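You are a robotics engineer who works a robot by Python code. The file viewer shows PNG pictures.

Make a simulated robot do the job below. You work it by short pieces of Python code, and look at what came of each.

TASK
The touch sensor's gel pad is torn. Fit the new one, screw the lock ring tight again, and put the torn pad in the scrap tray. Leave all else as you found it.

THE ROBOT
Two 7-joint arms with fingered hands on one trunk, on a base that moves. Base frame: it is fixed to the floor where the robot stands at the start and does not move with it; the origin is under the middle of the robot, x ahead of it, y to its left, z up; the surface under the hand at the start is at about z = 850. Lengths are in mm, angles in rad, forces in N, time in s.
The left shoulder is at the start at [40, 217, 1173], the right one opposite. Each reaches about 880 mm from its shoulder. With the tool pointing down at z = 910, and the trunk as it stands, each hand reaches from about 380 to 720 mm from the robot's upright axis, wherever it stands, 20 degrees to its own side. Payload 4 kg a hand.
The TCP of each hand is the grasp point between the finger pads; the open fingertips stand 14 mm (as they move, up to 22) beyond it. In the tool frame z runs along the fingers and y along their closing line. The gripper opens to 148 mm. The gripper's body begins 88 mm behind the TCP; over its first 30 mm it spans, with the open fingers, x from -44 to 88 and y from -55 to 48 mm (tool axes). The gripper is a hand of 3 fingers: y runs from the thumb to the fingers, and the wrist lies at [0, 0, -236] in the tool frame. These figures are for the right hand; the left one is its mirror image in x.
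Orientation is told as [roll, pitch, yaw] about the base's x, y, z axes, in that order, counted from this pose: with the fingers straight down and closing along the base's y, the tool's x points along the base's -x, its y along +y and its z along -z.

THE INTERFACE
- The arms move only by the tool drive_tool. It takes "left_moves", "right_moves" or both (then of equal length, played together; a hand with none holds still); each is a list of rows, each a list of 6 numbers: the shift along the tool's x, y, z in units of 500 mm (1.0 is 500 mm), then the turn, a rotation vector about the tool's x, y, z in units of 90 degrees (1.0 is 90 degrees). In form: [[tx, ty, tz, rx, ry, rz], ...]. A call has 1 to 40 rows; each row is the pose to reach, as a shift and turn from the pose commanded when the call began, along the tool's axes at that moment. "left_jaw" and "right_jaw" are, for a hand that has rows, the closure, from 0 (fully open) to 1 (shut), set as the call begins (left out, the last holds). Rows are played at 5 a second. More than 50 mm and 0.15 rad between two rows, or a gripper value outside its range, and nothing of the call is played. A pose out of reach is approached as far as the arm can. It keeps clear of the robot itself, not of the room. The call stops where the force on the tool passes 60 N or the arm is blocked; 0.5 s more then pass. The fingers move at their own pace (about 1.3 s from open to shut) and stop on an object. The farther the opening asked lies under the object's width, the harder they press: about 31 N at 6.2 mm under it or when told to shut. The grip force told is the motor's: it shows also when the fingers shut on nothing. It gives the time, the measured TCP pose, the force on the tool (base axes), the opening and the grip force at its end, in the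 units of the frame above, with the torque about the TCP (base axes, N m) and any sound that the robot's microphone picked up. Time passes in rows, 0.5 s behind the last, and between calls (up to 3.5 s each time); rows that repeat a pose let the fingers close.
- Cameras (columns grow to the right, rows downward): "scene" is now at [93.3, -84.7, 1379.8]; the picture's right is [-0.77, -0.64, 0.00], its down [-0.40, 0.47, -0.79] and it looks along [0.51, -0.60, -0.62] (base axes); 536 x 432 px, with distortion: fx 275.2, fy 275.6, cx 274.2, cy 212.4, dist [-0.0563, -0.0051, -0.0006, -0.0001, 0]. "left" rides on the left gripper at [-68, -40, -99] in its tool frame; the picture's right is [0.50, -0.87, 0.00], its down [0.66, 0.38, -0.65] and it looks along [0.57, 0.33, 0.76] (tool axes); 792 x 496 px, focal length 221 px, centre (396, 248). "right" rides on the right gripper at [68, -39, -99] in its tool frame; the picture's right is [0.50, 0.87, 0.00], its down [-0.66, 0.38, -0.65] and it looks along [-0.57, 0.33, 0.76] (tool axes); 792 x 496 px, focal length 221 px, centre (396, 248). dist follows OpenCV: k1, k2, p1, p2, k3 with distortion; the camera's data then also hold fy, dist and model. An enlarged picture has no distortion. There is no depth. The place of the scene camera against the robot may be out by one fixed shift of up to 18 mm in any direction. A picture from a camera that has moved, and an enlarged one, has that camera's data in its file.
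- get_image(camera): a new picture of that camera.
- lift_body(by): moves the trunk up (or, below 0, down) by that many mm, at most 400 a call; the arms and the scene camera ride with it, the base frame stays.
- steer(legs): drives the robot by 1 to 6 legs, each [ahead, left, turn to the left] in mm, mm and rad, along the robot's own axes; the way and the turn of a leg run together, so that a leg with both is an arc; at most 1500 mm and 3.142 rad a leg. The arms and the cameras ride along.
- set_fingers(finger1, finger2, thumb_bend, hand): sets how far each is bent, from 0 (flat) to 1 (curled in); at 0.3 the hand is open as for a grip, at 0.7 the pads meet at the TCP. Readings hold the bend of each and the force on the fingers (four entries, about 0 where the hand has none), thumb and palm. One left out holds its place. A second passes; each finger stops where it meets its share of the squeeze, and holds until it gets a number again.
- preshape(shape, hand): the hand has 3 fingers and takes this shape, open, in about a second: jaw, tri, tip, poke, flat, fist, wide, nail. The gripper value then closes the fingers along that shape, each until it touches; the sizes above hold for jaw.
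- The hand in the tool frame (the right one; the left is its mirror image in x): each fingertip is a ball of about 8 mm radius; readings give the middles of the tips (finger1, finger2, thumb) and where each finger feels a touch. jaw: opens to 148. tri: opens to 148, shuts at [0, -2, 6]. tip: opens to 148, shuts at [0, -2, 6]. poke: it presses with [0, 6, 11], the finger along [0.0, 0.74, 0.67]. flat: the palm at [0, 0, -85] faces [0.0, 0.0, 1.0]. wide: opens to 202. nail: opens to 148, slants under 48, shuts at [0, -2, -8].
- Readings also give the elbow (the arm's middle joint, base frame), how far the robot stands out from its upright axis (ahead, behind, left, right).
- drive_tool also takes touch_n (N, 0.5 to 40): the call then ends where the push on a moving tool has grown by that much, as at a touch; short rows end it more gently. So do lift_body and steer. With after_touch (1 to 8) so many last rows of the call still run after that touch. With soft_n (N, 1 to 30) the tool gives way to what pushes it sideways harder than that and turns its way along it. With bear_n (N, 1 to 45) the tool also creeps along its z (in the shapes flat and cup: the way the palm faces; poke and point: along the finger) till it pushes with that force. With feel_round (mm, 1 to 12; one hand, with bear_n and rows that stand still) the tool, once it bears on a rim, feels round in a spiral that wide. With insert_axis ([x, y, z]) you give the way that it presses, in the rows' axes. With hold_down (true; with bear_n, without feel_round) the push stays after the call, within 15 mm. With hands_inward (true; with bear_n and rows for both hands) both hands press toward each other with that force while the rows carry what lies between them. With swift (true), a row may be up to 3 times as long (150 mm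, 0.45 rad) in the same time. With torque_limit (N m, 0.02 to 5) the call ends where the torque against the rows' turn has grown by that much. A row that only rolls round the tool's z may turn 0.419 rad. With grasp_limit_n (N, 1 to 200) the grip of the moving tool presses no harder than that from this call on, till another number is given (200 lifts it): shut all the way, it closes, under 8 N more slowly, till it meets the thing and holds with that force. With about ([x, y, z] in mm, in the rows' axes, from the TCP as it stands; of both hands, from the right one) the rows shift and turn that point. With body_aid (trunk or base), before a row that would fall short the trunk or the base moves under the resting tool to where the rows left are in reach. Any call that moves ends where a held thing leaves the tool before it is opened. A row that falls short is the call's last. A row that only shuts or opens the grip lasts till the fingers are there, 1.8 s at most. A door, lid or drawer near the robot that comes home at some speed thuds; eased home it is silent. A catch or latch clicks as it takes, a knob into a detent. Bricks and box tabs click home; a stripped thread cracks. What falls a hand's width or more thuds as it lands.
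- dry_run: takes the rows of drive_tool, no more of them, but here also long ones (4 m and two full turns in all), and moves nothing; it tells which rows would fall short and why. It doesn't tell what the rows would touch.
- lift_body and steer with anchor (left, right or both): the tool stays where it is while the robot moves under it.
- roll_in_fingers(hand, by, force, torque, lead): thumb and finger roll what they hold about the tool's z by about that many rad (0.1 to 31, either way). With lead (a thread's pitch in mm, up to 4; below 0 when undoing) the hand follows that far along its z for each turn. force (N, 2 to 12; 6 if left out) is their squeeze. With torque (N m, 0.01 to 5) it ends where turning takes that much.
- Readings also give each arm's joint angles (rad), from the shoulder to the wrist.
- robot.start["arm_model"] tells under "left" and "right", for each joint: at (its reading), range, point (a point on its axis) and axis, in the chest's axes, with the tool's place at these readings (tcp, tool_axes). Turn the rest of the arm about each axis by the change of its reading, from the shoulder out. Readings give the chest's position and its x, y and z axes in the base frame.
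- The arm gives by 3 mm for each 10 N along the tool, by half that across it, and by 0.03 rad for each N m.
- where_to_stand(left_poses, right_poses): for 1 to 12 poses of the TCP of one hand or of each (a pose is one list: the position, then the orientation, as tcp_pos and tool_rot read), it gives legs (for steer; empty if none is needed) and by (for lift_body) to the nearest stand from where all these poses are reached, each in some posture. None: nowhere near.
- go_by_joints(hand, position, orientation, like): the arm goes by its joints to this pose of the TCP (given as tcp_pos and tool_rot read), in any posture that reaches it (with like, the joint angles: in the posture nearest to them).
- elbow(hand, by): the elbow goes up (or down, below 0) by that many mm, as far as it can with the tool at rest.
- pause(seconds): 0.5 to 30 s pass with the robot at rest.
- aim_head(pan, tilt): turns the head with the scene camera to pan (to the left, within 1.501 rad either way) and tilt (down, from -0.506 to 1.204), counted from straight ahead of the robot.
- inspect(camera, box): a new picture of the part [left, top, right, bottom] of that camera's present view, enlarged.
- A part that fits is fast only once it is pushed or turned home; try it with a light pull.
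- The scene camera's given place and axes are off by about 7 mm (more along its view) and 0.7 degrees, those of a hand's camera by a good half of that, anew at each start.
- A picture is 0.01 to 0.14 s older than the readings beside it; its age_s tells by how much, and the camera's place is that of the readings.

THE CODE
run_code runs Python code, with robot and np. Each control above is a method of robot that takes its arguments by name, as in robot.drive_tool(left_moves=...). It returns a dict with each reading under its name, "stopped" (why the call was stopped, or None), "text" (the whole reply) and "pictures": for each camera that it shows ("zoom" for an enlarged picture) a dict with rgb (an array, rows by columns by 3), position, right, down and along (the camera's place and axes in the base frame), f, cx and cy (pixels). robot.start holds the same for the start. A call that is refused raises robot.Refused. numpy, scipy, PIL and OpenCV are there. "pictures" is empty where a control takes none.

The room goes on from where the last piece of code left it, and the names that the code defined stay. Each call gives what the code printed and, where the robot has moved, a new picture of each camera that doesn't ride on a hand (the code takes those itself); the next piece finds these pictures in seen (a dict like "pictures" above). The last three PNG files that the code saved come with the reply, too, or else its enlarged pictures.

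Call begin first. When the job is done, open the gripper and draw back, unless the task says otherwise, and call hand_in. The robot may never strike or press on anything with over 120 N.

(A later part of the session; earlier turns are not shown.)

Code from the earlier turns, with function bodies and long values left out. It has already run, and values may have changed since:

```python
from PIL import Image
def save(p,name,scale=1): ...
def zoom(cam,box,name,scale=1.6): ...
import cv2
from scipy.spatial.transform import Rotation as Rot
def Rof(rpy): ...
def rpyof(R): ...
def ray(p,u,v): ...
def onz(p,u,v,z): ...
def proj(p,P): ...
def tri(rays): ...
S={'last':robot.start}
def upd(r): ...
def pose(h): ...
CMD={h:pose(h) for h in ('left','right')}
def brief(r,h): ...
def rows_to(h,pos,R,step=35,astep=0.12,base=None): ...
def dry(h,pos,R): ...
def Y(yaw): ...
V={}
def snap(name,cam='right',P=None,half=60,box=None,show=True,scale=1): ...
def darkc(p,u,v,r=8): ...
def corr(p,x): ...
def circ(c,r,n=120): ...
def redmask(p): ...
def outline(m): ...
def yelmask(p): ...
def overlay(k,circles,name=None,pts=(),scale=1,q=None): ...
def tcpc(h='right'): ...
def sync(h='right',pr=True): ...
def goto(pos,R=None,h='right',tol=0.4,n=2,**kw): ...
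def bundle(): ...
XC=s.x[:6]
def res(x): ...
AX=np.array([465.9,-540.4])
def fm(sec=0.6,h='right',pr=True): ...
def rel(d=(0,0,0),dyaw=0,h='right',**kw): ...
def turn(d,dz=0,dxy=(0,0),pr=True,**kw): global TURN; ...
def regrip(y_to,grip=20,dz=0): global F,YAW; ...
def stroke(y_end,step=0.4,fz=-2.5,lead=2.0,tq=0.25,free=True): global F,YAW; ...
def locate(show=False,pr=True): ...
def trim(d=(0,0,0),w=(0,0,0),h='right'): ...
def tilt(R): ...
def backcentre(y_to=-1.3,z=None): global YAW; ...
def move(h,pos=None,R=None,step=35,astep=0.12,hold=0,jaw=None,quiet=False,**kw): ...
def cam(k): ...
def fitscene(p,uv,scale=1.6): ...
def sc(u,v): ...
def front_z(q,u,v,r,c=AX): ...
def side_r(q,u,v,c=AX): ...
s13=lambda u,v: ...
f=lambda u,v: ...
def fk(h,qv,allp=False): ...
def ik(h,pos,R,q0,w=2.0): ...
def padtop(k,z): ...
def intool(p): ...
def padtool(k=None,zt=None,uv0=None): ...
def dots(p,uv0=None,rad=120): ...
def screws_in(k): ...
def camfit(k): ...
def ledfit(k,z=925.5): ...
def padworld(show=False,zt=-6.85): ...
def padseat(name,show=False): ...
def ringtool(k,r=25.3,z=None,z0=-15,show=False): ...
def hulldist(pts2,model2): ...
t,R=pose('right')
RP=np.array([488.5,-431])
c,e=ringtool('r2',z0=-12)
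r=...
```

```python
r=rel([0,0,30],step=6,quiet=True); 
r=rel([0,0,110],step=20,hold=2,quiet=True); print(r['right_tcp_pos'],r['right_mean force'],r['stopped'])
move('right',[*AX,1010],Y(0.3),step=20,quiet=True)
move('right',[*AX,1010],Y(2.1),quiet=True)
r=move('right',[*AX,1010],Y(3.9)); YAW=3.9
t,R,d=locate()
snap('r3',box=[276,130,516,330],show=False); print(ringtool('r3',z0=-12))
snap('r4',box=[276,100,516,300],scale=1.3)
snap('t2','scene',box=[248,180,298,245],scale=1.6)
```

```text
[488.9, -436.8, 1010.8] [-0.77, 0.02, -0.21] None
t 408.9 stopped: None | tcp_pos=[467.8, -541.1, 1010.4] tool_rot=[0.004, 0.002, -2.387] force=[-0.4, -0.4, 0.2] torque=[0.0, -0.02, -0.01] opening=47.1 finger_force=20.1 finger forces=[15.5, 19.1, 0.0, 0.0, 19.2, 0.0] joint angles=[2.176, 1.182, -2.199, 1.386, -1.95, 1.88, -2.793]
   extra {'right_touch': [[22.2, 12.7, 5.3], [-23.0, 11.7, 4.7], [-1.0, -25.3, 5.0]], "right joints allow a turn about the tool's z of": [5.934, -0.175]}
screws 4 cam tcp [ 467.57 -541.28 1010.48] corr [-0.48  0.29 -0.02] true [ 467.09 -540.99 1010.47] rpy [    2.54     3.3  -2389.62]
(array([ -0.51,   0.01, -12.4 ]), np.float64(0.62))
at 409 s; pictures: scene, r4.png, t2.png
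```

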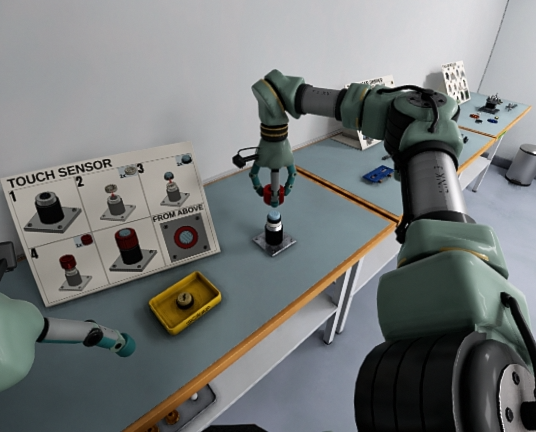

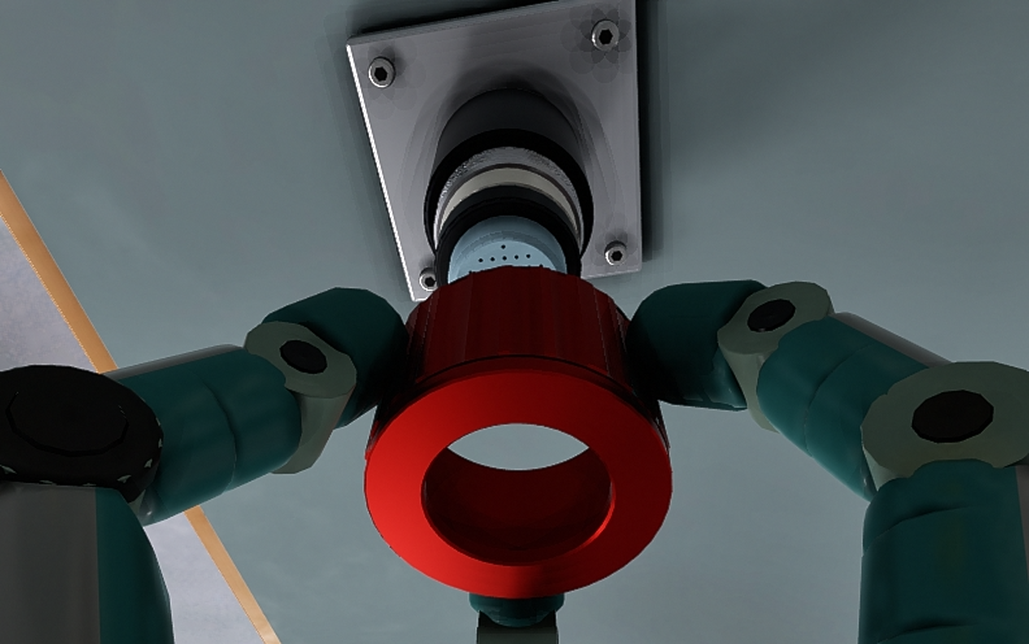

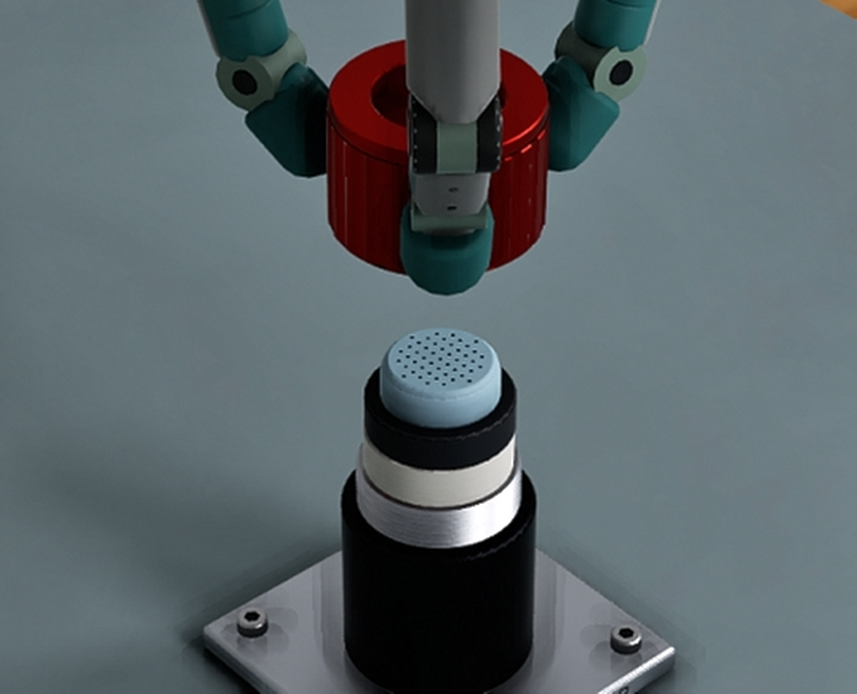

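```python
def ringworld(show=False):
    snap('w',box=[246,90,546,295],show=show); q,n=camfit('w')
    snap('w2',box=[276,130,516,330],show=False); c,e=ringtool('w2',z0=-12)
    qt=intool(V['w']); Mw=np.stack([q['right'],q['down'],q['along']],1); Mt=np.stack([qt['right'],qt['down'],qt['along']],1)
    R=Mw@Mt.T; t=q['position']-R@qt['position']
    top=t+R@c; tl=(tilt(R)+tilt(pose('right')[1]))/2
    print('screws',n,'tcp',t,'ring top',top,'off',top[:2]-AX,'tilt',tl*1000,'in tool',c,e); return top,tl
r=rel([-0.8,0.9,-36],step=10,quiet=True)
top,tl=ringworld()
for z in (970,958):
    e=np.clip(AX-top[:2],-2,2)*0.8
    r=rel([e[0],e[1],z-CMD['right'][0][2]],step=2,quiet=True,hold=2,touch_n=3); print(r['right_mean force'],r['stopped'])
    top,tl=ringworld(z==958)
snap('t2','scene',box=[248,190,298,245],scale=1.6)
```

```text
screws 2 tcp [ 465.18 -539.64  974.53] ring top [ 464.76 -540.07  986.86] off [-1.14  0.33] tilt [-0.18 -2.74  0.  ] in tool [ -0.58   0.05 -12.34] 0.62
[-0.5, 0.01, -0.71] None
screws 2 tcp [ 466.76 -540.04  970.99] ring top [ 466.35 -540.44  983.34] off [ 0.45 -0.04] tilt [-0.52 -2.78  0.  ] in tool [ -0.55   0.04 -12.35] 0.61
[-0.15, 0.02, -0.53] None
screws 2 tcp [ 466.13 -540.35  958.57] ring top [ 465.78 -540.68  970.89] off [-0.12 -0.28] tilt [ 0.45 -2.61  0.  ] in tool [ -0.45   0.01 -12.32] 0.55
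at 414 s; pictures: scene, w.png, t2.png
```

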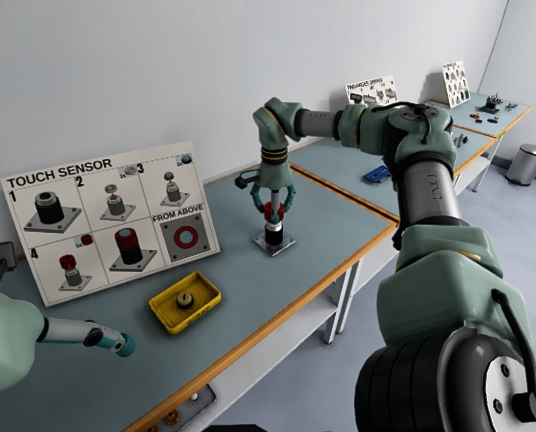

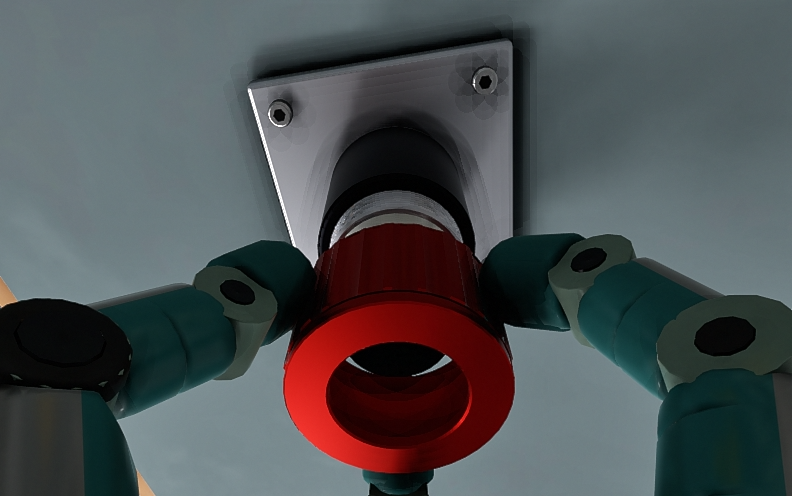

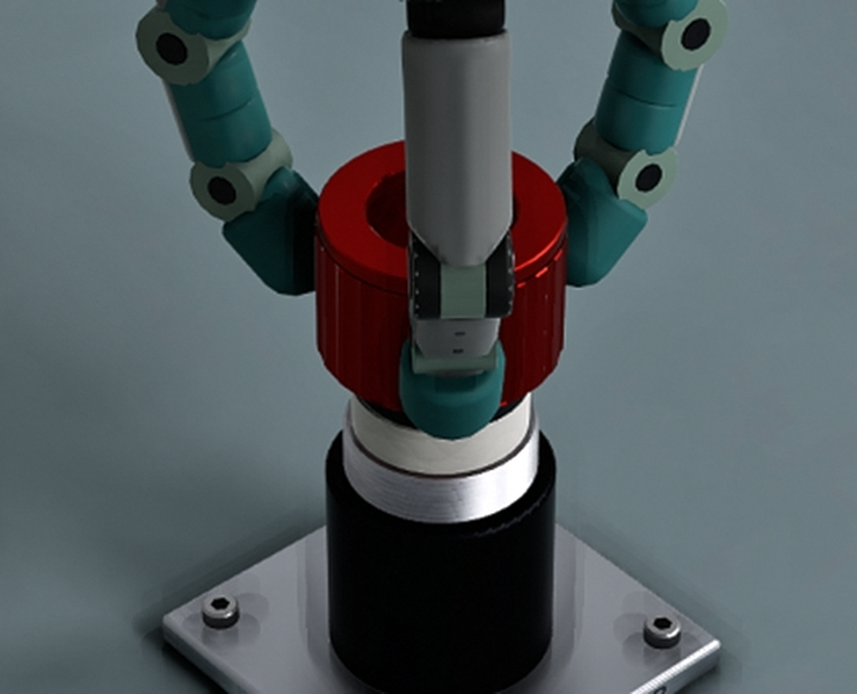

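```python
trim(w=[0,0.002,0])
for dz in [-3,-3,-3,-3,-3,-2,-2,-1.5,-1,-1,-1,-1,-1,-1]:
    e=np.clip(AX-top[:2],-1,1)*0.5
    r=rel([e[0],e[1],dz],step=1.2,quiet=True,hold=3,touch_n=3); F=np.array(r.get('right_mean force',r['right_force']))
    print('cmd z',CMD['right'][0][2].round(1),r['right_tcp_pos'],F,r['right_torque'],r['stopped'])
    top,tl=ringworld()
    if r['stopped'] or F[2]>1.2 or np.abs(F[:2]).max()>2.5: break
snap('r3',box=[276,130,516,330])
snap('t2','scene',box=[248,190,298,245],scale=1.6)
```

```text
cmd z 955.0 [466.1, -539.4, 954.5] [ 0.07 -0.07 -0.66] [0.01, -0.03, 0.0] None
screws 2 tcp [ 466.43 -539.7   955.32] ring top [ 466.05 -540.16  967.65] off [0.15 0.24] tilt [-1.01 -2.03  0.  ] in tool [ -0.57   0.1  -12.32] 0.59
cmd z 952.0 [465.8, -538.9, 952.5] [ 0.47  0.13 -0.44] [0.02, 0.0, 0.0] None
screws 2 tcp [ 466.23 -539.05  952.4 ] ring top [ 465.83 -539.52  964.71] off [-0.07  0.88] tilt [-0.9  -2.62  0.  ] in tool [ -0.59   0.11 -12.32] 0.59
cmd z 949.0 [464.6, -539.7, 948.8] [ 0.   -0.03 -0.65] [0.03, -0.02, 0.03] None
screws 2 tcp [ 465.39 -540.54  948.97] ring top [ 464.96 -540.9   961.26] off [-0.94 -0.5 ] tilt [-0.27 -1.91  0.  ] in tool [ -0.53  -0.02 -12.29] 0.62
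cmd z 946.0 [465.9, -540.4, 946.3] [-0.29 -0.07 -0.68] [-0.01, -0.01, -0.02] None
screws 2 tcp [ 465.84 -540.42  946.67] ring top [ 465.4  -540.75  958.95] off [-0.5  -0.35] tilt [-0.57 -2.89  0.  ] in tool [ -0.53  -0.02 -12.29] 0.59
cmd z 943.0 [466.3, -539.8, 941.3] [ 0.3  -0.19 -0.59] [-0.02, -0.02, -0.02] None
screws 2 tcp [ 466.71 -540.22  943.18] ring top [ 466.3  -540.56  955.56] off [ 0.4  -0.16] tilt [-0.18 -3.6   0.  ] in tool [ -0.49   0.01 -12.38] 0.62
cmd z 941.0 [465.9, -540.0, 941.3] [-0.28  0.02 -0.47] [0.0, 0.02, 0.0] None
screws 2 tcp [ 466.7  -539.55  941.7 ] ring top [ 466.31 -539.93  954.06] off [0.41 0.47] tilt [-0.24 -2.    0.  ] in tool [ -0.51   0.02 -12.36] 0.61
cmd z 939.0 [465.9, -539.2, 937.8] [ 0.09 -0.15 -0.37] [-0.02, 0.02, 0.0] None
screws 2 tcp [ 466.44 -540.22  938.47] ring top [ 466.06 -540.56  950.85] off [ 0.16 -0.16] tilt [-0.71 -2.18  0.  ] in tool [ -0.49   0.01 -12.39] 0.59
cmd z 937.5 [466.2, -540.1, 937.6] [ 0.08  0.03 -0.66] [0.02, 0.03, -0.03] None
screws 2 tcp [ 466.11 -540.52  937.52] ring top [ 465.71 -540.85  949.91] off [-0.19 -0.45] tilt [-1.01 -2.89  0.  ] in tool [ -0.49   0.01 -12.39] 0.58
cmd z 936.5 [467.0, -540.0, 936.6] [-1.43  0.48 -0.41] [0.05, 0.04, -0.02] None
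screws 2 tcp [ 466.28 -540.51  936.36] ring top [ 465.71 -540.76  948.79] off [-0.19 -0.36] tilt [-0.36 -2.57  0.  ] in tool [ -0.54  -0.17 -12.42] 0.58
cmd z 935.5 [466.2, -539.7, 935.7] [-1.09  0.06 -1.09] [0.01, 0.09, 0.01] None
screws 2 tcp [ 466.06 -540.16  935.27] ring top [ 465.57 -540.59  947.55] off [-0.33 -0.19] tilt [-0.41 -1.14  0.  ] in tool [ -0.63   0.   -12.28] 0.59
cmd z 935.5 [466.1, -539.6, 935.6] [-0.41 -1.42  0.99] [0.02, 0.07, 0.01] stopped in row 4 (right hand): the force on the tool changed by as much as was asked; the commanded pose now lies on the row's line, as far along as the tool got
screws 2 tcp [ 465.95 -540.02  935.09] ring top [ 465.55 -540.69  947.43] off [-0.35 -0.29] tilt [-0.64 -1.14  0.  ] in tool [ -0.74   0.24 -12.34] 0.54
at 430 s; pictures: scene, r3.png, t2.png
```

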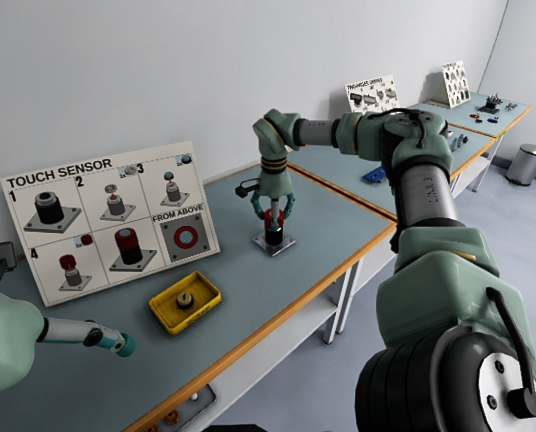

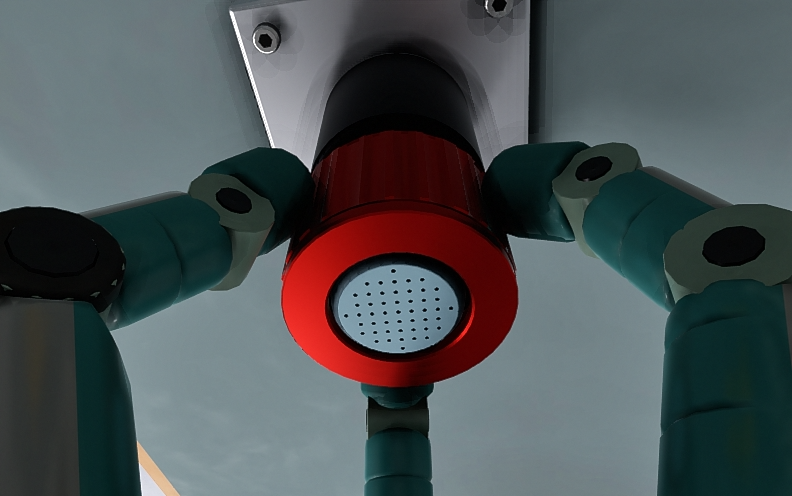

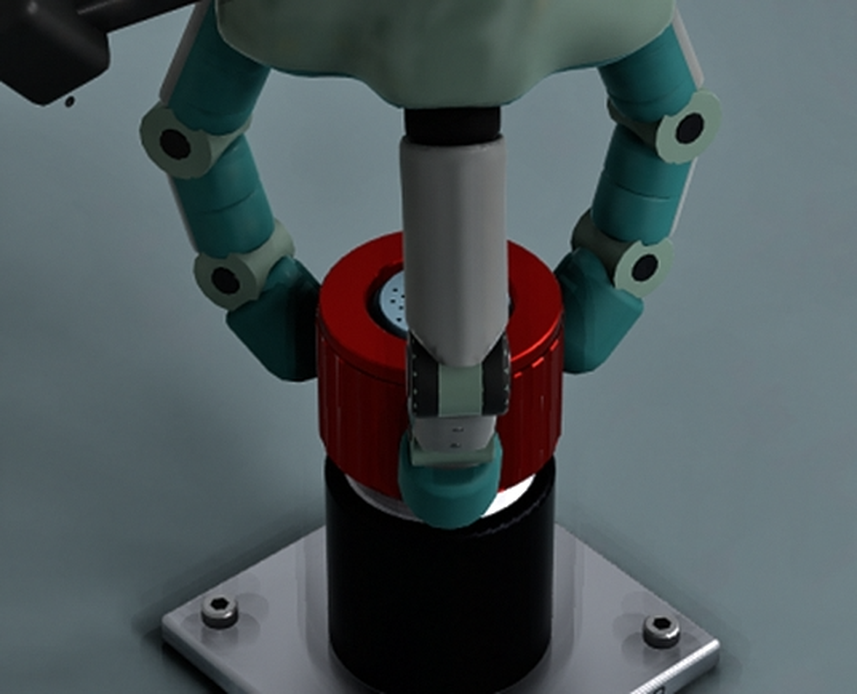

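```python
TURN=0.
r=rel([0,0,-0.7],hold=3,quiet=True); F=np.array(r['right_mean force']); print(F)
def screw(y_end,step=0.4,fz=3.0,tq=0.13):
    global F,YAW
    while YAW-y_end>0.01:
        d=-float(min(YAW-y_end,step))
        dz=1.5*d/(2*np.pi)+np.clip((F[2]-fz)*0.15,-0.5,0.5)
        r=turn(d,dz=dz,dxy=np.clip(F[:2]*0.05,-0.3,0.3),astep=0.1); YAW+=d
        F=np.array(r.get('right_mean force',r['right_force']))
        if r['stopped'] or np.abs(F).max()>12 or abs(r['right_torque'][2])>tq: print('break'); return False
    return True
ok=screw(3.1,step=0.2)
if ok: screw(-1.3)
ringworld()
snap('r3',box=[276,130,516,330])
snap('t2','scene',box=[248,190,298,245],scale=1.6)
```

```text
[-1.04 -0.43  1.58]
turn -0.20 [466.2, -539.7, 935.4] [0.005, -0.002, -2.588] T [0.06, 0.06, 0.05] F [-0.99, -1.02, 2.79] 19.8 47.4 None {}
turn -0.40 [466.0, -539.6, 935.4] [0.001, -0.002, -2.785] T [0.02, 0.02, 0.03] F [0.67, -0.88, 0.43] 19.9 47.6 None {}
turn -0.60 [466.0, -539.5, 935.2] [0.001, -0.001, -2.988] T [-0.01, 0.04, 0.06] F [1.86, -0.69, 1.93] 19.7 47.5 None {}
turn -0.80 [466.0, -539.7, 935.2] [-0.002, -0.001, 3.095] T [0.06, 0.0, 0.06] F [3.23, -0.48, 2.4] 19.6 47.6 None {}
turn -1.20 [466.0, -539.8, 934.9] [-0.004, -0.001, 2.694] T [0.06, -0.03, 0.04] F [1.04, -0.02, 3.08] 20.0 47.5 None {}
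turn -1.60 [466.1, -540.1, 934.8] [-0.006, -0.001, 2.293] T [0.07, -0.01, 0.06] F [0.79, 0.85, 2.81] 20.0 47.5 None {}
turn -2.00 [465.8, -540.0, 934.5] [-0.004, -0.002, 1.897] T [0.05, -0.06, 0.01] F [1.17, -2.04, 4.95] 20.3 47.7 None {}
turn -2.40 [465.8, -540.0, 934.5] [-0.004, -0.004, 1.495] T [0.0, -0.06, 0.01] F [0.79, -1.41, 2.66] 20.2 47.7 None {}
turn -2.80 [465.8, -540.0, 934.4] [-0.003, -0.003, 1.096] T [-0.03, -0.11, 0.02] F [0.43, -1.35, 2.52] 20.0 47.7 None {}
turn -3.20 [467.4, -541.8, 933.4] [-0.006, -0.002, 0.697] T [-0.01, 0.0, 0.04] F [0.23, -0.9, 2.85] 19.9 47.7 None {}
turn -3.60 [467.5, -541.9, 933.3] [-0.003, 0.0, 0.296] T [0.0, 0.01, 0.04] F [-0.33, -0.18, 2.16] 19.9 47.8 None {}
turn -4.00 [467.3, -541.7, 933.2] [-0.004, -0.003, -0.101] T [-0.02, -0.02, 0.02] F [0.37, -1.5, 3.59] 20.1 47.8 None {}
turn -4.40 [467.5, -542.0, 933.2] [-0.002, -0.002, -0.508] T [-0.04, 0.04, 0.04] F [-0.96, 0.12, 2.71] 20.4 47.9 None {}
turn -4.80 [467.0, -541.9, 933.2] [-0.004, -0.001, -0.905] T [-0.02, -0.02, 0.02] F [1.69, -0.02, 0.64] 20.4 47.8 None {}
turn -5.20 [467.3, -541.8, 932.9] [-0.002, 0.001, -1.307] T [-0.09, 0.03, 0.07] F [-1.26, -0.3, 3.37] 19.8 47.8 None {}
screws 2 tcp [ 466.23 -540.18  933.44] ring top [ 466.17 -540.49  946.29] off [ 0.27 -0.09] tilt [0.64 2.39 0.  ] in tool [ -0.26  -0.17 -12.85] 0.44
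at 455 s; pictures: scene, r3.png, t2.png
```

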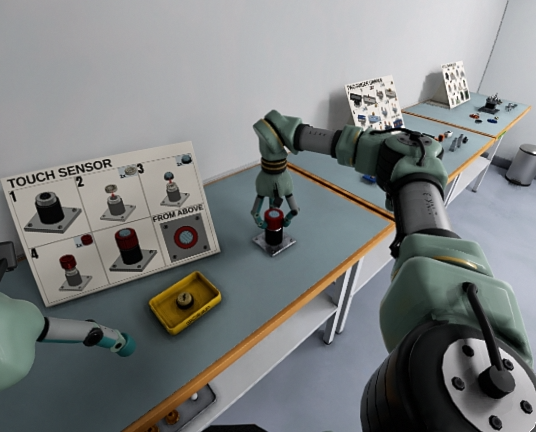

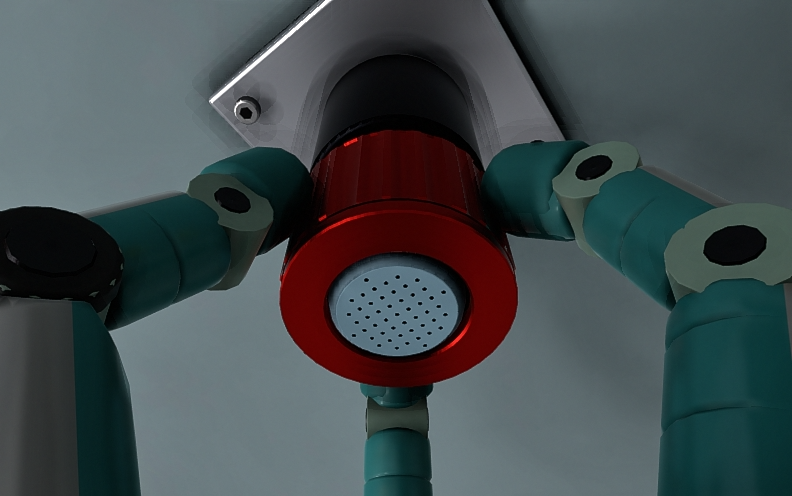

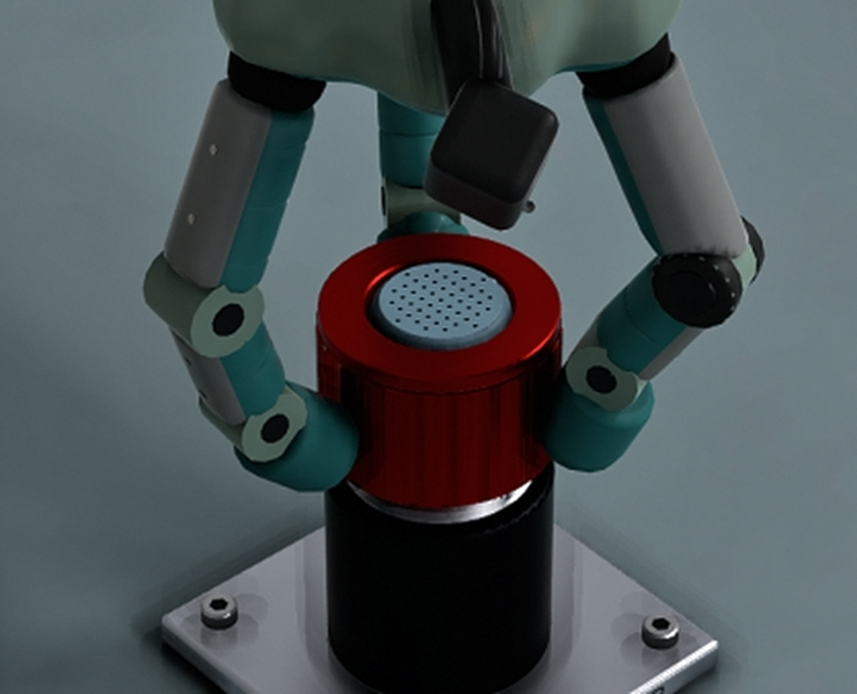

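```python
for z in (933.5,932.3):
    backcentre(3.9,z=z)
    r=move('right',jaw=1.0,hold=7,grasp_limit_n=20,quiet=True); F,_=fm()
    ok=screw(-1.3,step=0.65,fz=2.0); ringworld()
    if not ok: break
snap('r3',box=[276,130,516,330])
```

```text
screws 3 cam tcp [ 466.25 -541.19  931.87] corr [ 0.43  0.42 -0.09] true [ 466.68 -540.76  931.78] rpy [    2.9      2.22 -2389.22]
screws 3 cam tcp [ 466.17 -540.67  933.83] corr [-0.06  0.01 -0.28] true [ 466.11 -540.67  933.55] rpy [    1.82     2.25 -2390.63]
tilt [ 0.2  -2.89  0.  ]
F [-1.39 -0.55  0.01] T [0.01, 0.0, 0.01] tcp [465.1, -540.9, 932.8] [0.002, 0.003, -2.388] open 47.9 grip 19.6 [16.9, 16.7, 0.1, 0.0, 17.3] [[25.8, 16.3, 5.3], [-25.9, 16.3, 4.7], [0.3, -30.4, 5.1]]
turn -5.85 [464.6, -539.1, 933.5] [-0.002, 0.004, -3.035] T [0.0, -0.03, 0.08] F [-0.17, -0.82, 0.23] 19.8 47.9 None {}
turn -6.50 [466.2, -539.6, 932.8] [-0.003, 0.003, 2.598] T [0.0, -0.01, 0.04] F [0.55, 2.46, -0.12] 19.8 47.8 None {}
turn -7.15 [466.6, -539.6, 932.6] [-0.002, -0.001, 1.944] T [-0.03, -0.01, 0.06] F [1.93, 1.66, -0.1] 19.5 47.8 None {}
turn -7.80 [466.5, -539.3, 932.1] [-0.008, 0.001, 1.297] T [-0.01, 0.01, 0.02] F [3.64, 0.78, 1.97] 19.9 47.8 None {}
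turn -8.45 [466.5, -539.6, 932.0] [-0.006, -0.002, 0.644] T [0.0, 0.04, 0.03] F [3.97, -1.06, 1.5] 20.4 47.8 None {}
turn -9.10 [465.8, -541.2, 931.4] [-0.002, -0.008, -0.007] T [0.04, 0.02, 0.07] F [2.07, -2.09, 0.8] 20.4 47.5 None {}
turn -9.75 [465.4, -541.1, 931.1] [0.0, -0.002, -0.66] T [-0.01, -0.03, 0.06] F [-0.75, -2.35, 2.45] 20.3 47.4 None {}
turn -10.40 [466.4, -541.5, 930.6] [0.002, 0.0, -1.31] T [-0.03, 0.0, 0.06] F [-1.24, -3.1, 2.59] 19.4 47.4 None {}
screws 2 tcp [ 465.63 -540.77  931.42] ring top [ 465.95 -540.31  945.12] off [0.05 0.09] tilt [-0.06 -1.71  0.  ] in tool [  0.35   0.44 -13.7 ] 0.45
screws 3 cam tcp [ 466.79 -540.1   930.84] corr [-0.68 -0.74 -0.04] true [ 466.11 -540.84  930.8 ] rpy [   -0.02     2.43 -2387.61]
screws 3 cam tcp [ 466.21 -540.75  931.47] corr [-0.53  0.1   0.05] true [ 465.67 -540.65  931.52] rpy [    0.57    -0.63 -2387.57]
tilt [-0.84  0.07  0.  ]
F [-0.89  0.05 -0.34] T [0.02, -0.04, 0.04] tcp [464.3, -540.3, 930.6] [0.0, -0.002, -2.39] open 47.6 grip 19.7 [16.5, 17.1, 0.0, 0.0, 16.8] [[28.3, 15.4, 5.8], [-26.3, 14.5, 5.5], [0.5, -29.1, 5.5]]
turn -11.05 [465.5, -539.0, 932.3] [-0.002, 0.001, -3.036] T [-0.03, -0.01, 0.03] F [0.97, 0.93, -0.14] 20.2 47.6 None {}
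turn -11.70 [466.2, -539.7, 930.8] [-0.001, 0.0, 2.595] T [0.0, 0.0, 0.08] F [0.28, 3.12, -0.05] 19.6 47.6 None {}
turn -12.35 [466.7, -540.0, 930.5] [0.0, 0.003, 1.944] T [-0.01, -0.01, 0.03] F [2.9, 0.67, -0.08] 19.8 47.7 None {}
turn -13.00 [467.1, -540.1, 930.6] [0.0, -0.002, 1.295] T [0.0, -0.01, 0.03] F [2.63, 0.31, 1.59] 19.7 47.8 None {}
turn -13.65 [466.9, -540.5, 930.4] [-0.007, -0.004, 0.642] T [0.02, 0.0, 0.07] F [2.82, -3.2, 2.65] 20.6 47.8 None {}
turn -14.30 [466.7, -541.2, 930.2] [-0.004, -0.004, -0.009] T [-0.04, -0.02, 0.0] F [1.29, -4.3, 2.95] 19.7 47.8 None {}
turn -14.95 [465.1, -540.3, 929.1] [-0.004, -0.004, -0.652] T [0.0, -0.02, 0.09] F [1.15, -3.31, 1.11] 19.8 47.8 None {}
turn -15.60 [464.8, -539.9, 928.9] [-0.001, 0.0, -1.303] T [-0.06, 0.03, 0.06] F [-1.77, -1.66, 1.09] 20.1 47.9 None {}
screws 2 tcp [ 465.35 -540.47  930.21] ring top [ 465.95 -540.26  943.9 ] off [0.05 0.14] tilt [-0.74  0.38  0.  ] in tool [  0.02   0.63 -13.69] 0.5
at 511 s; pictures: scene, r3.png
```

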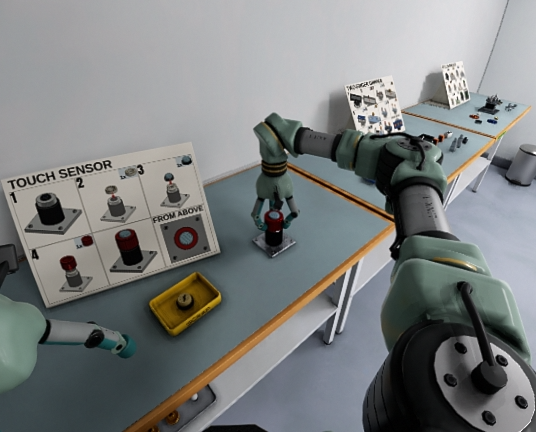

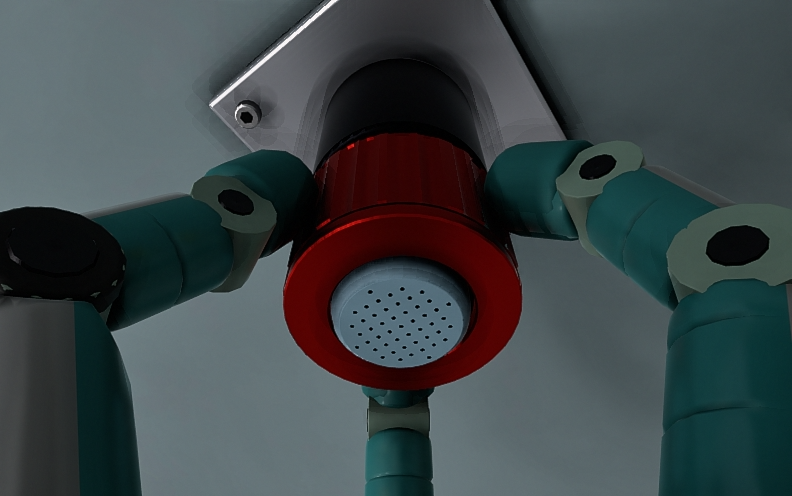

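```python
backcentre(3.9,z=930.5)
r=move('right',jaw=1.0,hold=7,grasp_limit_n=20,quiet=True); F,_=fm()
ok=screw(-1.3,step=0.4,fz=1.5); ringworld()
if ok:
    backcentre(3.9,z=929.5)
    r=move('right',jaw=1.0,hold=7,grasp_limit_n=32,quiet=True); F,_=fm()
    ok=screw(0.9,step=0.3,fz=1.5); ringworld()
snap('r3',box=[276,130,516,330])
```

```text
screws 3 cam tcp [ 466.51 -540.12  929.9 ] corr [-0.35  0.23 -0.2 ] true [ 466.15 -539.88  929.7 ] rpy [   -1.85     2.02 -2386.63]
screws 3 cam tcp [ 467.18 -539.61  930.14] corr [-0.78 -0.68 -0.05] true [ 466.4  -540.29  930.09] rpy [   -1.71     2.9  -2389.31]
tilt [ 3.23 -0.95  0.  ]
F [-1.23  1.12 -0.22] T [-0.01, 0.01, -0.07] tcp [467.0, -539.3, 930.0] [-0.004, 0.0, -2.389] open 46.9 grip 19.4 [16.6, 17.5, 0.0, 0.0, 18.7] [[25.9, 15.2, 5.7], [-27.9, 15.1, 5.2], [0.1, -30.2, 5.3]]
turn -16.00 [466.3, -540.6, 928.9] [0.004, 0.001, -2.789] T [0.04, 0.0, 0.01] F [-1.5, 2.37, 0.16] 19.3 46.9 None {}
turn -16.40 [466.5, -540.7, 928.9] [-0.001, 0.001, 3.094] T [0.03, 0.0, 0.06] F [1.08, 2.49, -0.06] 20.0 47.2 None {}
turn -16.80 [466.7, -540.6, 928.8] [-0.003, 0.001, 2.695] T [-0.05, -0.03, 0.04] F [2.65, 1.04, -0.11] 20.4 47.1 None {}
turn -17.20 [467.1, -539.3, 929.6] [-0.002, -0.003, 2.299] T [-0.02, -0.01, 0.06] F [3.0, 0.95, -0.25] 20.5 47.1 None {}
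turn -17.60 [467.1, -539.6, 929.3] [-0.002, -0.001, 1.898] T [-0.03, -0.03, 0.02] F [2.46, 0.77, 2.1] 19.8 47.1 None {}
turn -18.00 [467.2, -539.8, 929.3] [0.002, 0.004, 1.497] T [-0.08, -0.01, 0.01] F [2.02, -0.47, 0.88] 20.2 47.1 None {}
turn -18.40 [466.2, -540.9, 928.8] [-0.002, 0.001, 1.096] T [-0.04, 0.03, 0.04] F [2.04, -1.63, 1.56] 20.2 47.1 None {}
turn -18.80 [466.0, -541.1, 928.6] [0.0, 0.004, 0.696] T [0.01, 0.01, 0.02] F [1.52, -2.08, 2.8] 19.8 47.3 None {}
turn -19.20 [467.1, -539.9, 929.3] [-0.003, 0.004, 0.294] T [-0.03, 0.07, 0.04] F [-0.44, -3.26, 1.62] 19.5 47.3 None {}
turn -19.60 [467.0, -540.0, 929.1] [0.0, 0.002, -0.106] T [-0.01, 0.02, 0.04] F [-1.56, -1.94, 2.85] 19.6 47.3 None {}
turn -20.00 [466.6, -539.7, 929.1] [0.002, 0.0, -0.505] T [-0.04, 0.07, 0.05] F [-1.84, -2.58, 0.72] 19.8 47.4 None {}
turn -20.40 [465.5, -540.6, 928.9] [0.001, -0.002, -0.907] T [0.05, 0.08, 0.06] F [-3.13, -1.8, 0.98] 20.2 47.4 None {}
turn -20.80 [465.2, -540.6, 928.9] [0.003, 0.001, -1.304] T [0.1, 0.06, 0.04] F [-2.38, 1.16, 1.12] 19.9 47.0 None {}
screws 2 tcp [ 465.51 -540.57  928.25] ring top [ 465.99 -540.53  942.35] off [ 0.09 -0.13] tilt [ 1.16 -2.37  0.  ] in tool [ -0.09   0.5  -14.1 ] 0.49
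screws 3 cam tcp [ 466.25 -540.1   928.47] corr [ 0.09 -1.07 -0.04] true [ 466.34 -541.17  928.43] rpy [   -2.       3.78 -2390.29]
screws 3 cam tcp [ 465.15 -539.85  929.58] corr [ 0.55  0.01 -0.34] true [ 465.7  -539.84  929.24] rpy [    0.72     3.69 -2392.6 ]
tilt [ 1.99 -3.19  0.  ]
F [ 0.29  3.25 -0.03] T [0.01, -0.04, 0.01] tcp [466.0, -538.9, 926.5] [-0.003, 0.006, -2.39] open 47.2 grip 30.7 [28.1, 26.0, 0.0, 0.0, 29.5] [[26.6, 14.6, 4.8], [-26.3, 16.0, 4.7], [0.0, -29.1, 5.0]]
turn -21.10 [466.3, -539.0, 926.5] [0.0, 0.006, -2.683] T [0.01, -0.05, 0.05] F [0.96, 2.85, 0.3] 31.0 47.2 None {}
turn -21.40 [465.9, -539.4, 928.1] [0.0, 0.004, -2.987] T [0.05, -0.02, 0.04] F [0.73, 2.99, 0.0] 30.8 47.0 None {}
turn -21.70 [466.1, -539.6, 927.9] [-0.004, 0.005, 2.996] T [-0.03, 0.03, 0.04] F [2.03, 1.99, 0.34] 31.0 47.1 None {}
turn -22.00 [466.1, -539.7, 927.8] [-0.003, 0.005, 2.695] T [-0.05, -0.04, 0.01] F [2.84, 0.09, -0.29] 31.0 47.1 None {}
turn -22.30 [466.4, -539.9, 927.7] [0.001, 0.003, 2.395] T [-0.04, -0.01, 0.03] F [1.19, -1.52, -0.29] 31.3 47.1 None {}
turn -22.60 [467.5, -539.7, 927.4] [0.0, 0.003, 2.094] T [-0.04, -0.02, 0.05] F [2.05, -3.25, 0.02] 31.0 47.1 None {}
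turn -22.90 [467.3, -540.0, 927.3] [-0.001, 0.005, 1.798] T [-0.06, 0.01, 0.04] F [1.47, -2.46, -0.38] 31.1 47.2 None {}
turn -23.20 [467.3, -540.2, 927.2] [-0.003, 0.003, 1.492] T [-0.01, -0.02, 0.04] F [0.29, -2.82, 0.47] 31.3 47.2 None {}
turn -23.50 [466.3, -540.6, 925.8] [-0.001, 0.002, 1.194] T [-0.06, 0.02, 0.04] F [0.43, -2.65, 1.9] 31.3 47.2 None {}
turn -23.80 [466.0, -540.8, 925.7] [0.0, 0.002, 0.893] T [-0.08, 0.05, 0.03] F [-1.2, -3.3, 1.57] 31.6 47.2 None {}
screws 2 tcp [ 465.69 -540.85  926.91] ring top [ 466.11 -540.12  941.68] off [0.21 0.28] tilt [-2.35  1.02  0.  ] in tool [ -0.79   0.12 -14.78] 0.31
at 572 s; pictures: scene, r3.png
```

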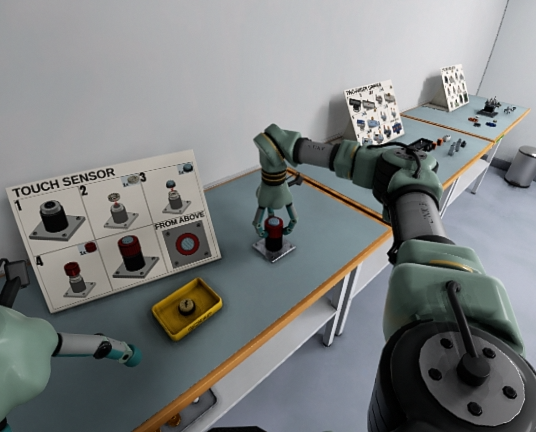

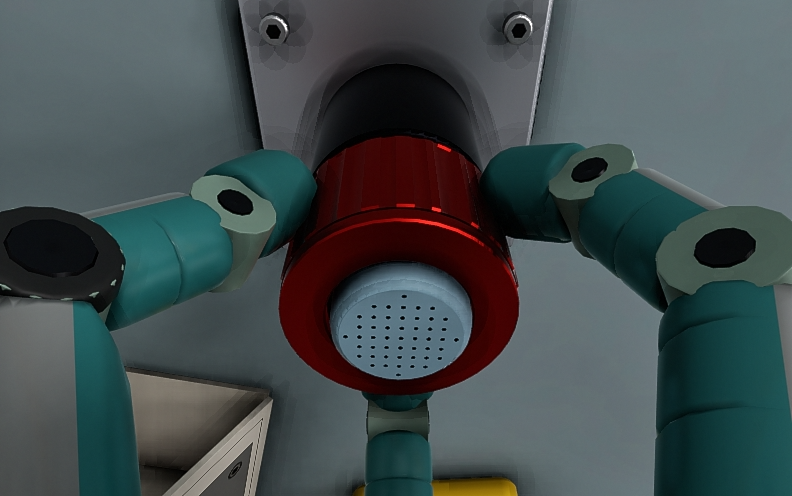

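```python
print({k:S['last'][k] for k in ('left_tcp_pos','left_elbow','left_force','chest position')})
LOG=[]
def tq(n=3):
    v=[upd(robot.pause(seconds=0.5))['right_torque'][2] for i in range(n)]; return float(np.mean(v))
T=0
while YAW>-1.3:
    d=-0.1 if T<0.09 else -0.04
    r=turn(d,dz=1.5*d/6.28+np.clip((F[2]-1.0)*0.1,-0.3,0.3),dxy=np.clip(F[:2]*0.04,-0.2,0.2),astep=0.05,pr=False); YAW+=d
    F=np.array(r.get('right_mean force',r['right_force'])); T=(r['right_torque'][2]+2*tq(2))/3; LOG.append((TURN,T))
    print(round(TURN,2),round(T,3),F,r['right_tool_rot'][2],r['stopped'],{k:r[k] for k in r if k not in robot.start and 'mean' not in k and 'touch' not in k and 'allow' not in k})
    if T>0.36 or r['stopped']: break
ringworld()
snap('r3',box=[276,130,516,330])
```

```text
{'left_tcp_pos': [313.6, -19.1, 1099.9], 'left_elbow': [291.5, 235.3, 1463.7], 'left_force': [-0.1, 0.2, 0.2], 'chest position': [2.9, -2.7, 1192.4]}
-23.9 0.04 [-0.24 -2.73  0.56] 0.795 None {}
-24.0 0.057 [-0.66 -3.22  0.26] 0.695 None {}
-24.1 0.03 [-0.61 -3.75  2.14] 0.595 None {}
-24.2 0.05 [-1.91 -1.3   0.89] 0.496 None {}
-24.3 0.04 [-2.31 -0.43  0.35] 0.396 None {}
-24.4 0.043 [-3.53 -0.71 -0.14] 0.298 None {}
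-24.5 0.033 [-2.88 -0.07  0.07] 0.197 None {}
-24.6 0.05 [-0.07 -1.27  2.24] 0.098 None {}
-24.7 0.087 [-1.68  0.13  2.32] -0.003 None {}
-24.8 0.13 [-0.2  -0.51  0.44] -0.099 None {}
-24.84 0.17 [-0.51 -0.34  1.38] -0.14 None {}
-24.88 0.177 [-1.57  0.82  0.58] -0.176 None {}
-24.92 0.23 [-1.8   0.19  1.31] -0.217 None {}
-24.96 0.227 [-2.03  0.88  2.15] -0.256 None {}
-25.0 0.283 [-2.18  0.87  0.51] -0.292 None {}
-25.04 0.3 [-2.14  1.14  0.04] -0.333 None {}
-25.08 0.287 [-1.79  1.48 -0.36] -0.371 None {}
-25.12 0.083 [-1.08 -3.28  1.39] -0.421 None {}
-25.22 0.24 [ 1.33 -6.17  1.33] -0.521 None {}
-25.26 0.323 [ 1.63 -5.57  1.42] -0.553 None {}
-25.3 0.353 [-0.56 -3.57  1.88] -0.592 None {}
-25.34 0.383 [-0.91 -4.31  0.9 ] -0.631 None {}
screws 2 tcp [ 464.77 -542.37  926.41] ring top [ 466.03 -540.4   941.22] off [0.13 0.  ] tilt [ 1.88 -2.87  0.  ] in tool [  0.13   2.38 -14.8 ] 0.35
at 615 s; pictures: scene, r3.png
```

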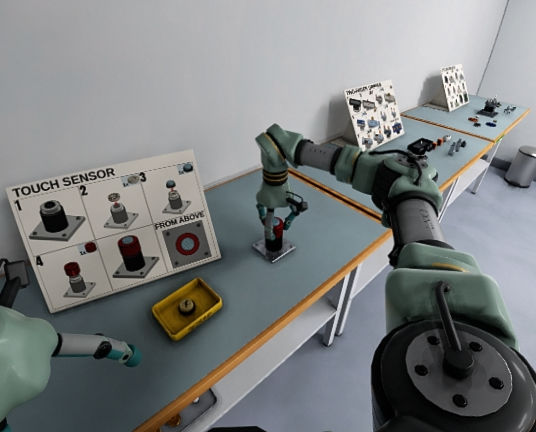

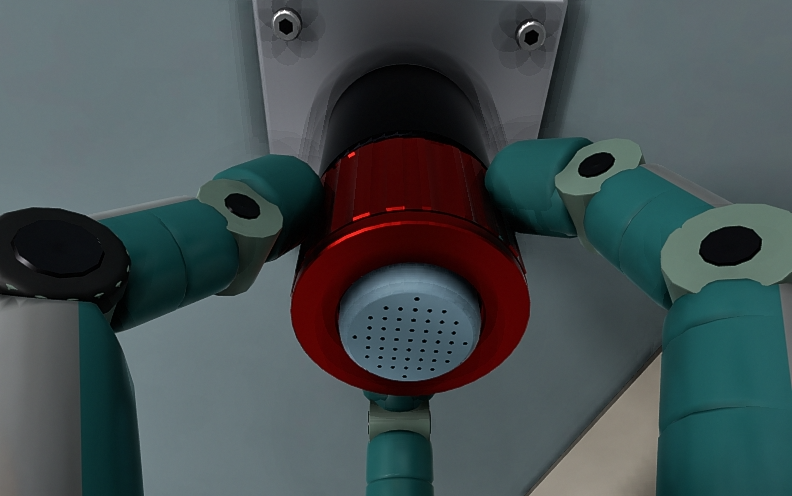

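```python
backcentre(0.9,z=929.5)
r=move('right',jaw=1.0,hold=7,grasp_limit_n=32,quiet=True); F,_=fm()
def ribs(name):
    """brightness along the ring's side against azimuth, from the hand camera"""
    snap(name,box=[246,90,546,295],show=False); q,n=camfit(name)
    p=snap('w3',box=[346,170,446,232],show=False); q2=corr(p,XC)
    for a in ('position','right','down','along'): q2[a]=q[a]
    az0=np.arctan2(*(q['position'][:2]-AX)[::-1]); az=np.round(az0,1)+np.arange(-0.6,0.6,0.004)
    im=np.zeros((40,len(az),3),np.float32)
    for j,z in enumerate(np.linspace(936,913,40)):
        uv=proj(q2,np.c_[AX[0]+25.3*np.cos(az),AX[1]+25.3*np.sin(az),np.full(len(az),z)]).astype(np.float32)
        im[j]=cv2.remap(p['rgb'],uv[None,:,0],uv[None,:,1],cv2.INTER_LINEAR)[0]
    return az,im
RB=[]; az,im=ribs('w'); RB.append((az,im)); TURN=0
for i in range(16):
    r=turn(-0.015,astep=0.05,pr=False); YAW-=0.015
    F=np.array(r.get('right_mean force',r['right_force'])); T=(r['right_torque'][2]+2*tq(2))/3
    print(round(TURN,3),round(T,3),F,r['right_tool_rot'][2],r['stopped'],[l for l in r['text'].split('\n') if 'sound' in l or 'heard' in l or 'micro' in l])
    RB.append(ribs('w'))
    if T>0.45 or r['stopped']: break
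ringworld()
def ribplot(RB):
    a0=min(a[0] for a,_ in RB); W=int((max(a[-1] for a,_ in RB)-a0)/0.004)+2; rows=[]
    for a,im in RB:
        row=np.zeros((20,W,3)); i0=int(round((a[0]-a0)/0.004)); row[:18,i0:i0+len(a)]=im[2:38:2]; rows.append(row)
    I=np.clip(np.vstack(rows)*2.2,0,255).astype(np.uint8); Image.fromarray(I).resize((W*3,I.shape[0]*2),Image.BILINEAR).save('ribs.png')
ribplot(RB)
```

```text
screws 2 cam tcp [ 465.99 -541.09  925.55] corr [-1.03  0.1  -0.05] true [ 464.96 -540.99  925.5 ] rpy [  1.08  -5.86 893.98]
screws 2 cam tcp [ 466.57 -539.89  930.06] corr [-0.97 -0.1  -0.08] true [ 465.6  -539.98  929.98] rpy [ -1.85  -6.18 890.98]
tilt [ 3.64 -5.32  0.  ]
F [2.57 0.02 0.01] T [-0.03, -0.03, 0.01] tcp [466.5, -540.0, 929.9] [0.001, -0.005, 0.892] open 46.7 grip 31.2 [26.4, 27.0, 0.0, 0.0, 29.8] [[26.6, 16.2, 5.4], [-25.8, 15.0, 4.6], [-0.2, -29.3, 4.4]]
-0.015 -0.03 [ 1.1   0.59 -0.46] 0.883 None []
-0.03 0.103 [ 3.06  1.15 -3.01] 0.87 None []
-0.045 0.17 [ 2.77  1.51 -4.78] 0.86 None []
-0.06 0.28 [ 3.23  1.97 -4.97] 0.847 None []
-0.075 0.427 [ 2.84  1.49 -3.52] 0.837 None []
-0.09 0.583 [ 1.48  2.53 -2.84] 0.824 None []
screws 2 tcp [ 466.52 -539.28  928.93] ring top [ 466.01 -540.4   941.17] off [0.11 0.  ] tilt [ 6.4  -4.09  0.  ] in tool [  1.08  -0.37 -12.25] 0.33
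at 635 s; pictures: scene, ribs.png
```

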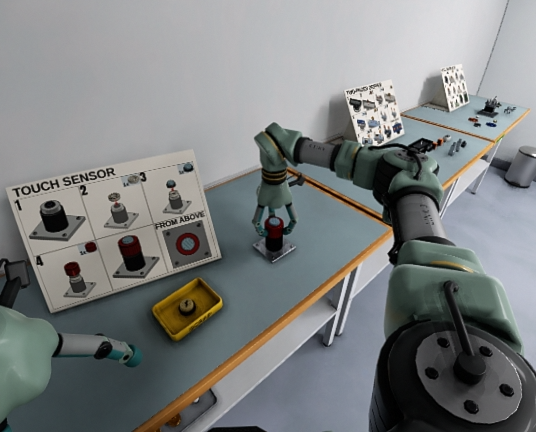

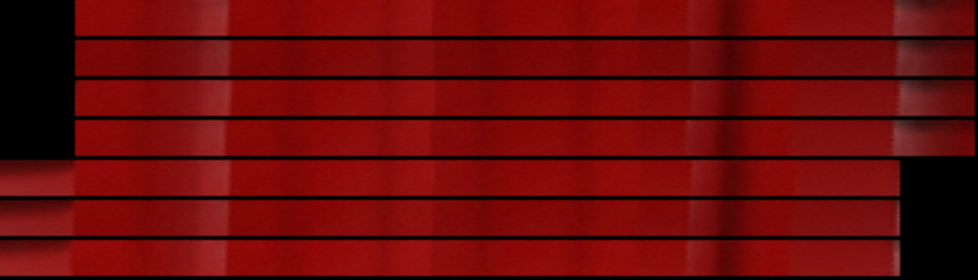

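```python
r=move('right',jaw=0.45,hold=4,quiet=True); print(r['right_torque'],r['right_opening'])
RB.append(ribs('w')); ribplot(RB)
rel([0,0,20],step=5,quiet=True); rel([0,0,30],step=15,quiet=True)
ra=padseat('s0')
move('right',R=Y(2.4),quiet=True); rb=padseat('s1',True)
move('right',R=Y(0.0),quiet=True); rc=padseat('s2')
P,e=tri([ra,rb,rc]); print('pad top',P,P[:2]-AX,e)
move('right',[*AX,1060],quiet=True)
snap('t2','scene',box=[243,205,305,267],scale=1.6)
```

```text
[0.01, -0.01, 0.03] 80.4
s0 screws 2 dots 49 centre at z948.5 [-0.35 -0.72] rms 7.91
s1 screws 2 dots 49 centre at z948.5 [ 0.35 -0.1 ] rms 7.91
s2 screws 3 dots 49 centre at z948.5 [-0.89 -0.41] rms 7.92
pad top [ 465.64 -540.42  947.37] [-0.26 -0.02] [np.float64(0.07594100281039329), np.float64(0.08432569767488626), np.float64(0.05626227834539348)]
at 649 s; pictures: scene, ribs.png, s1.png, t2.png
```

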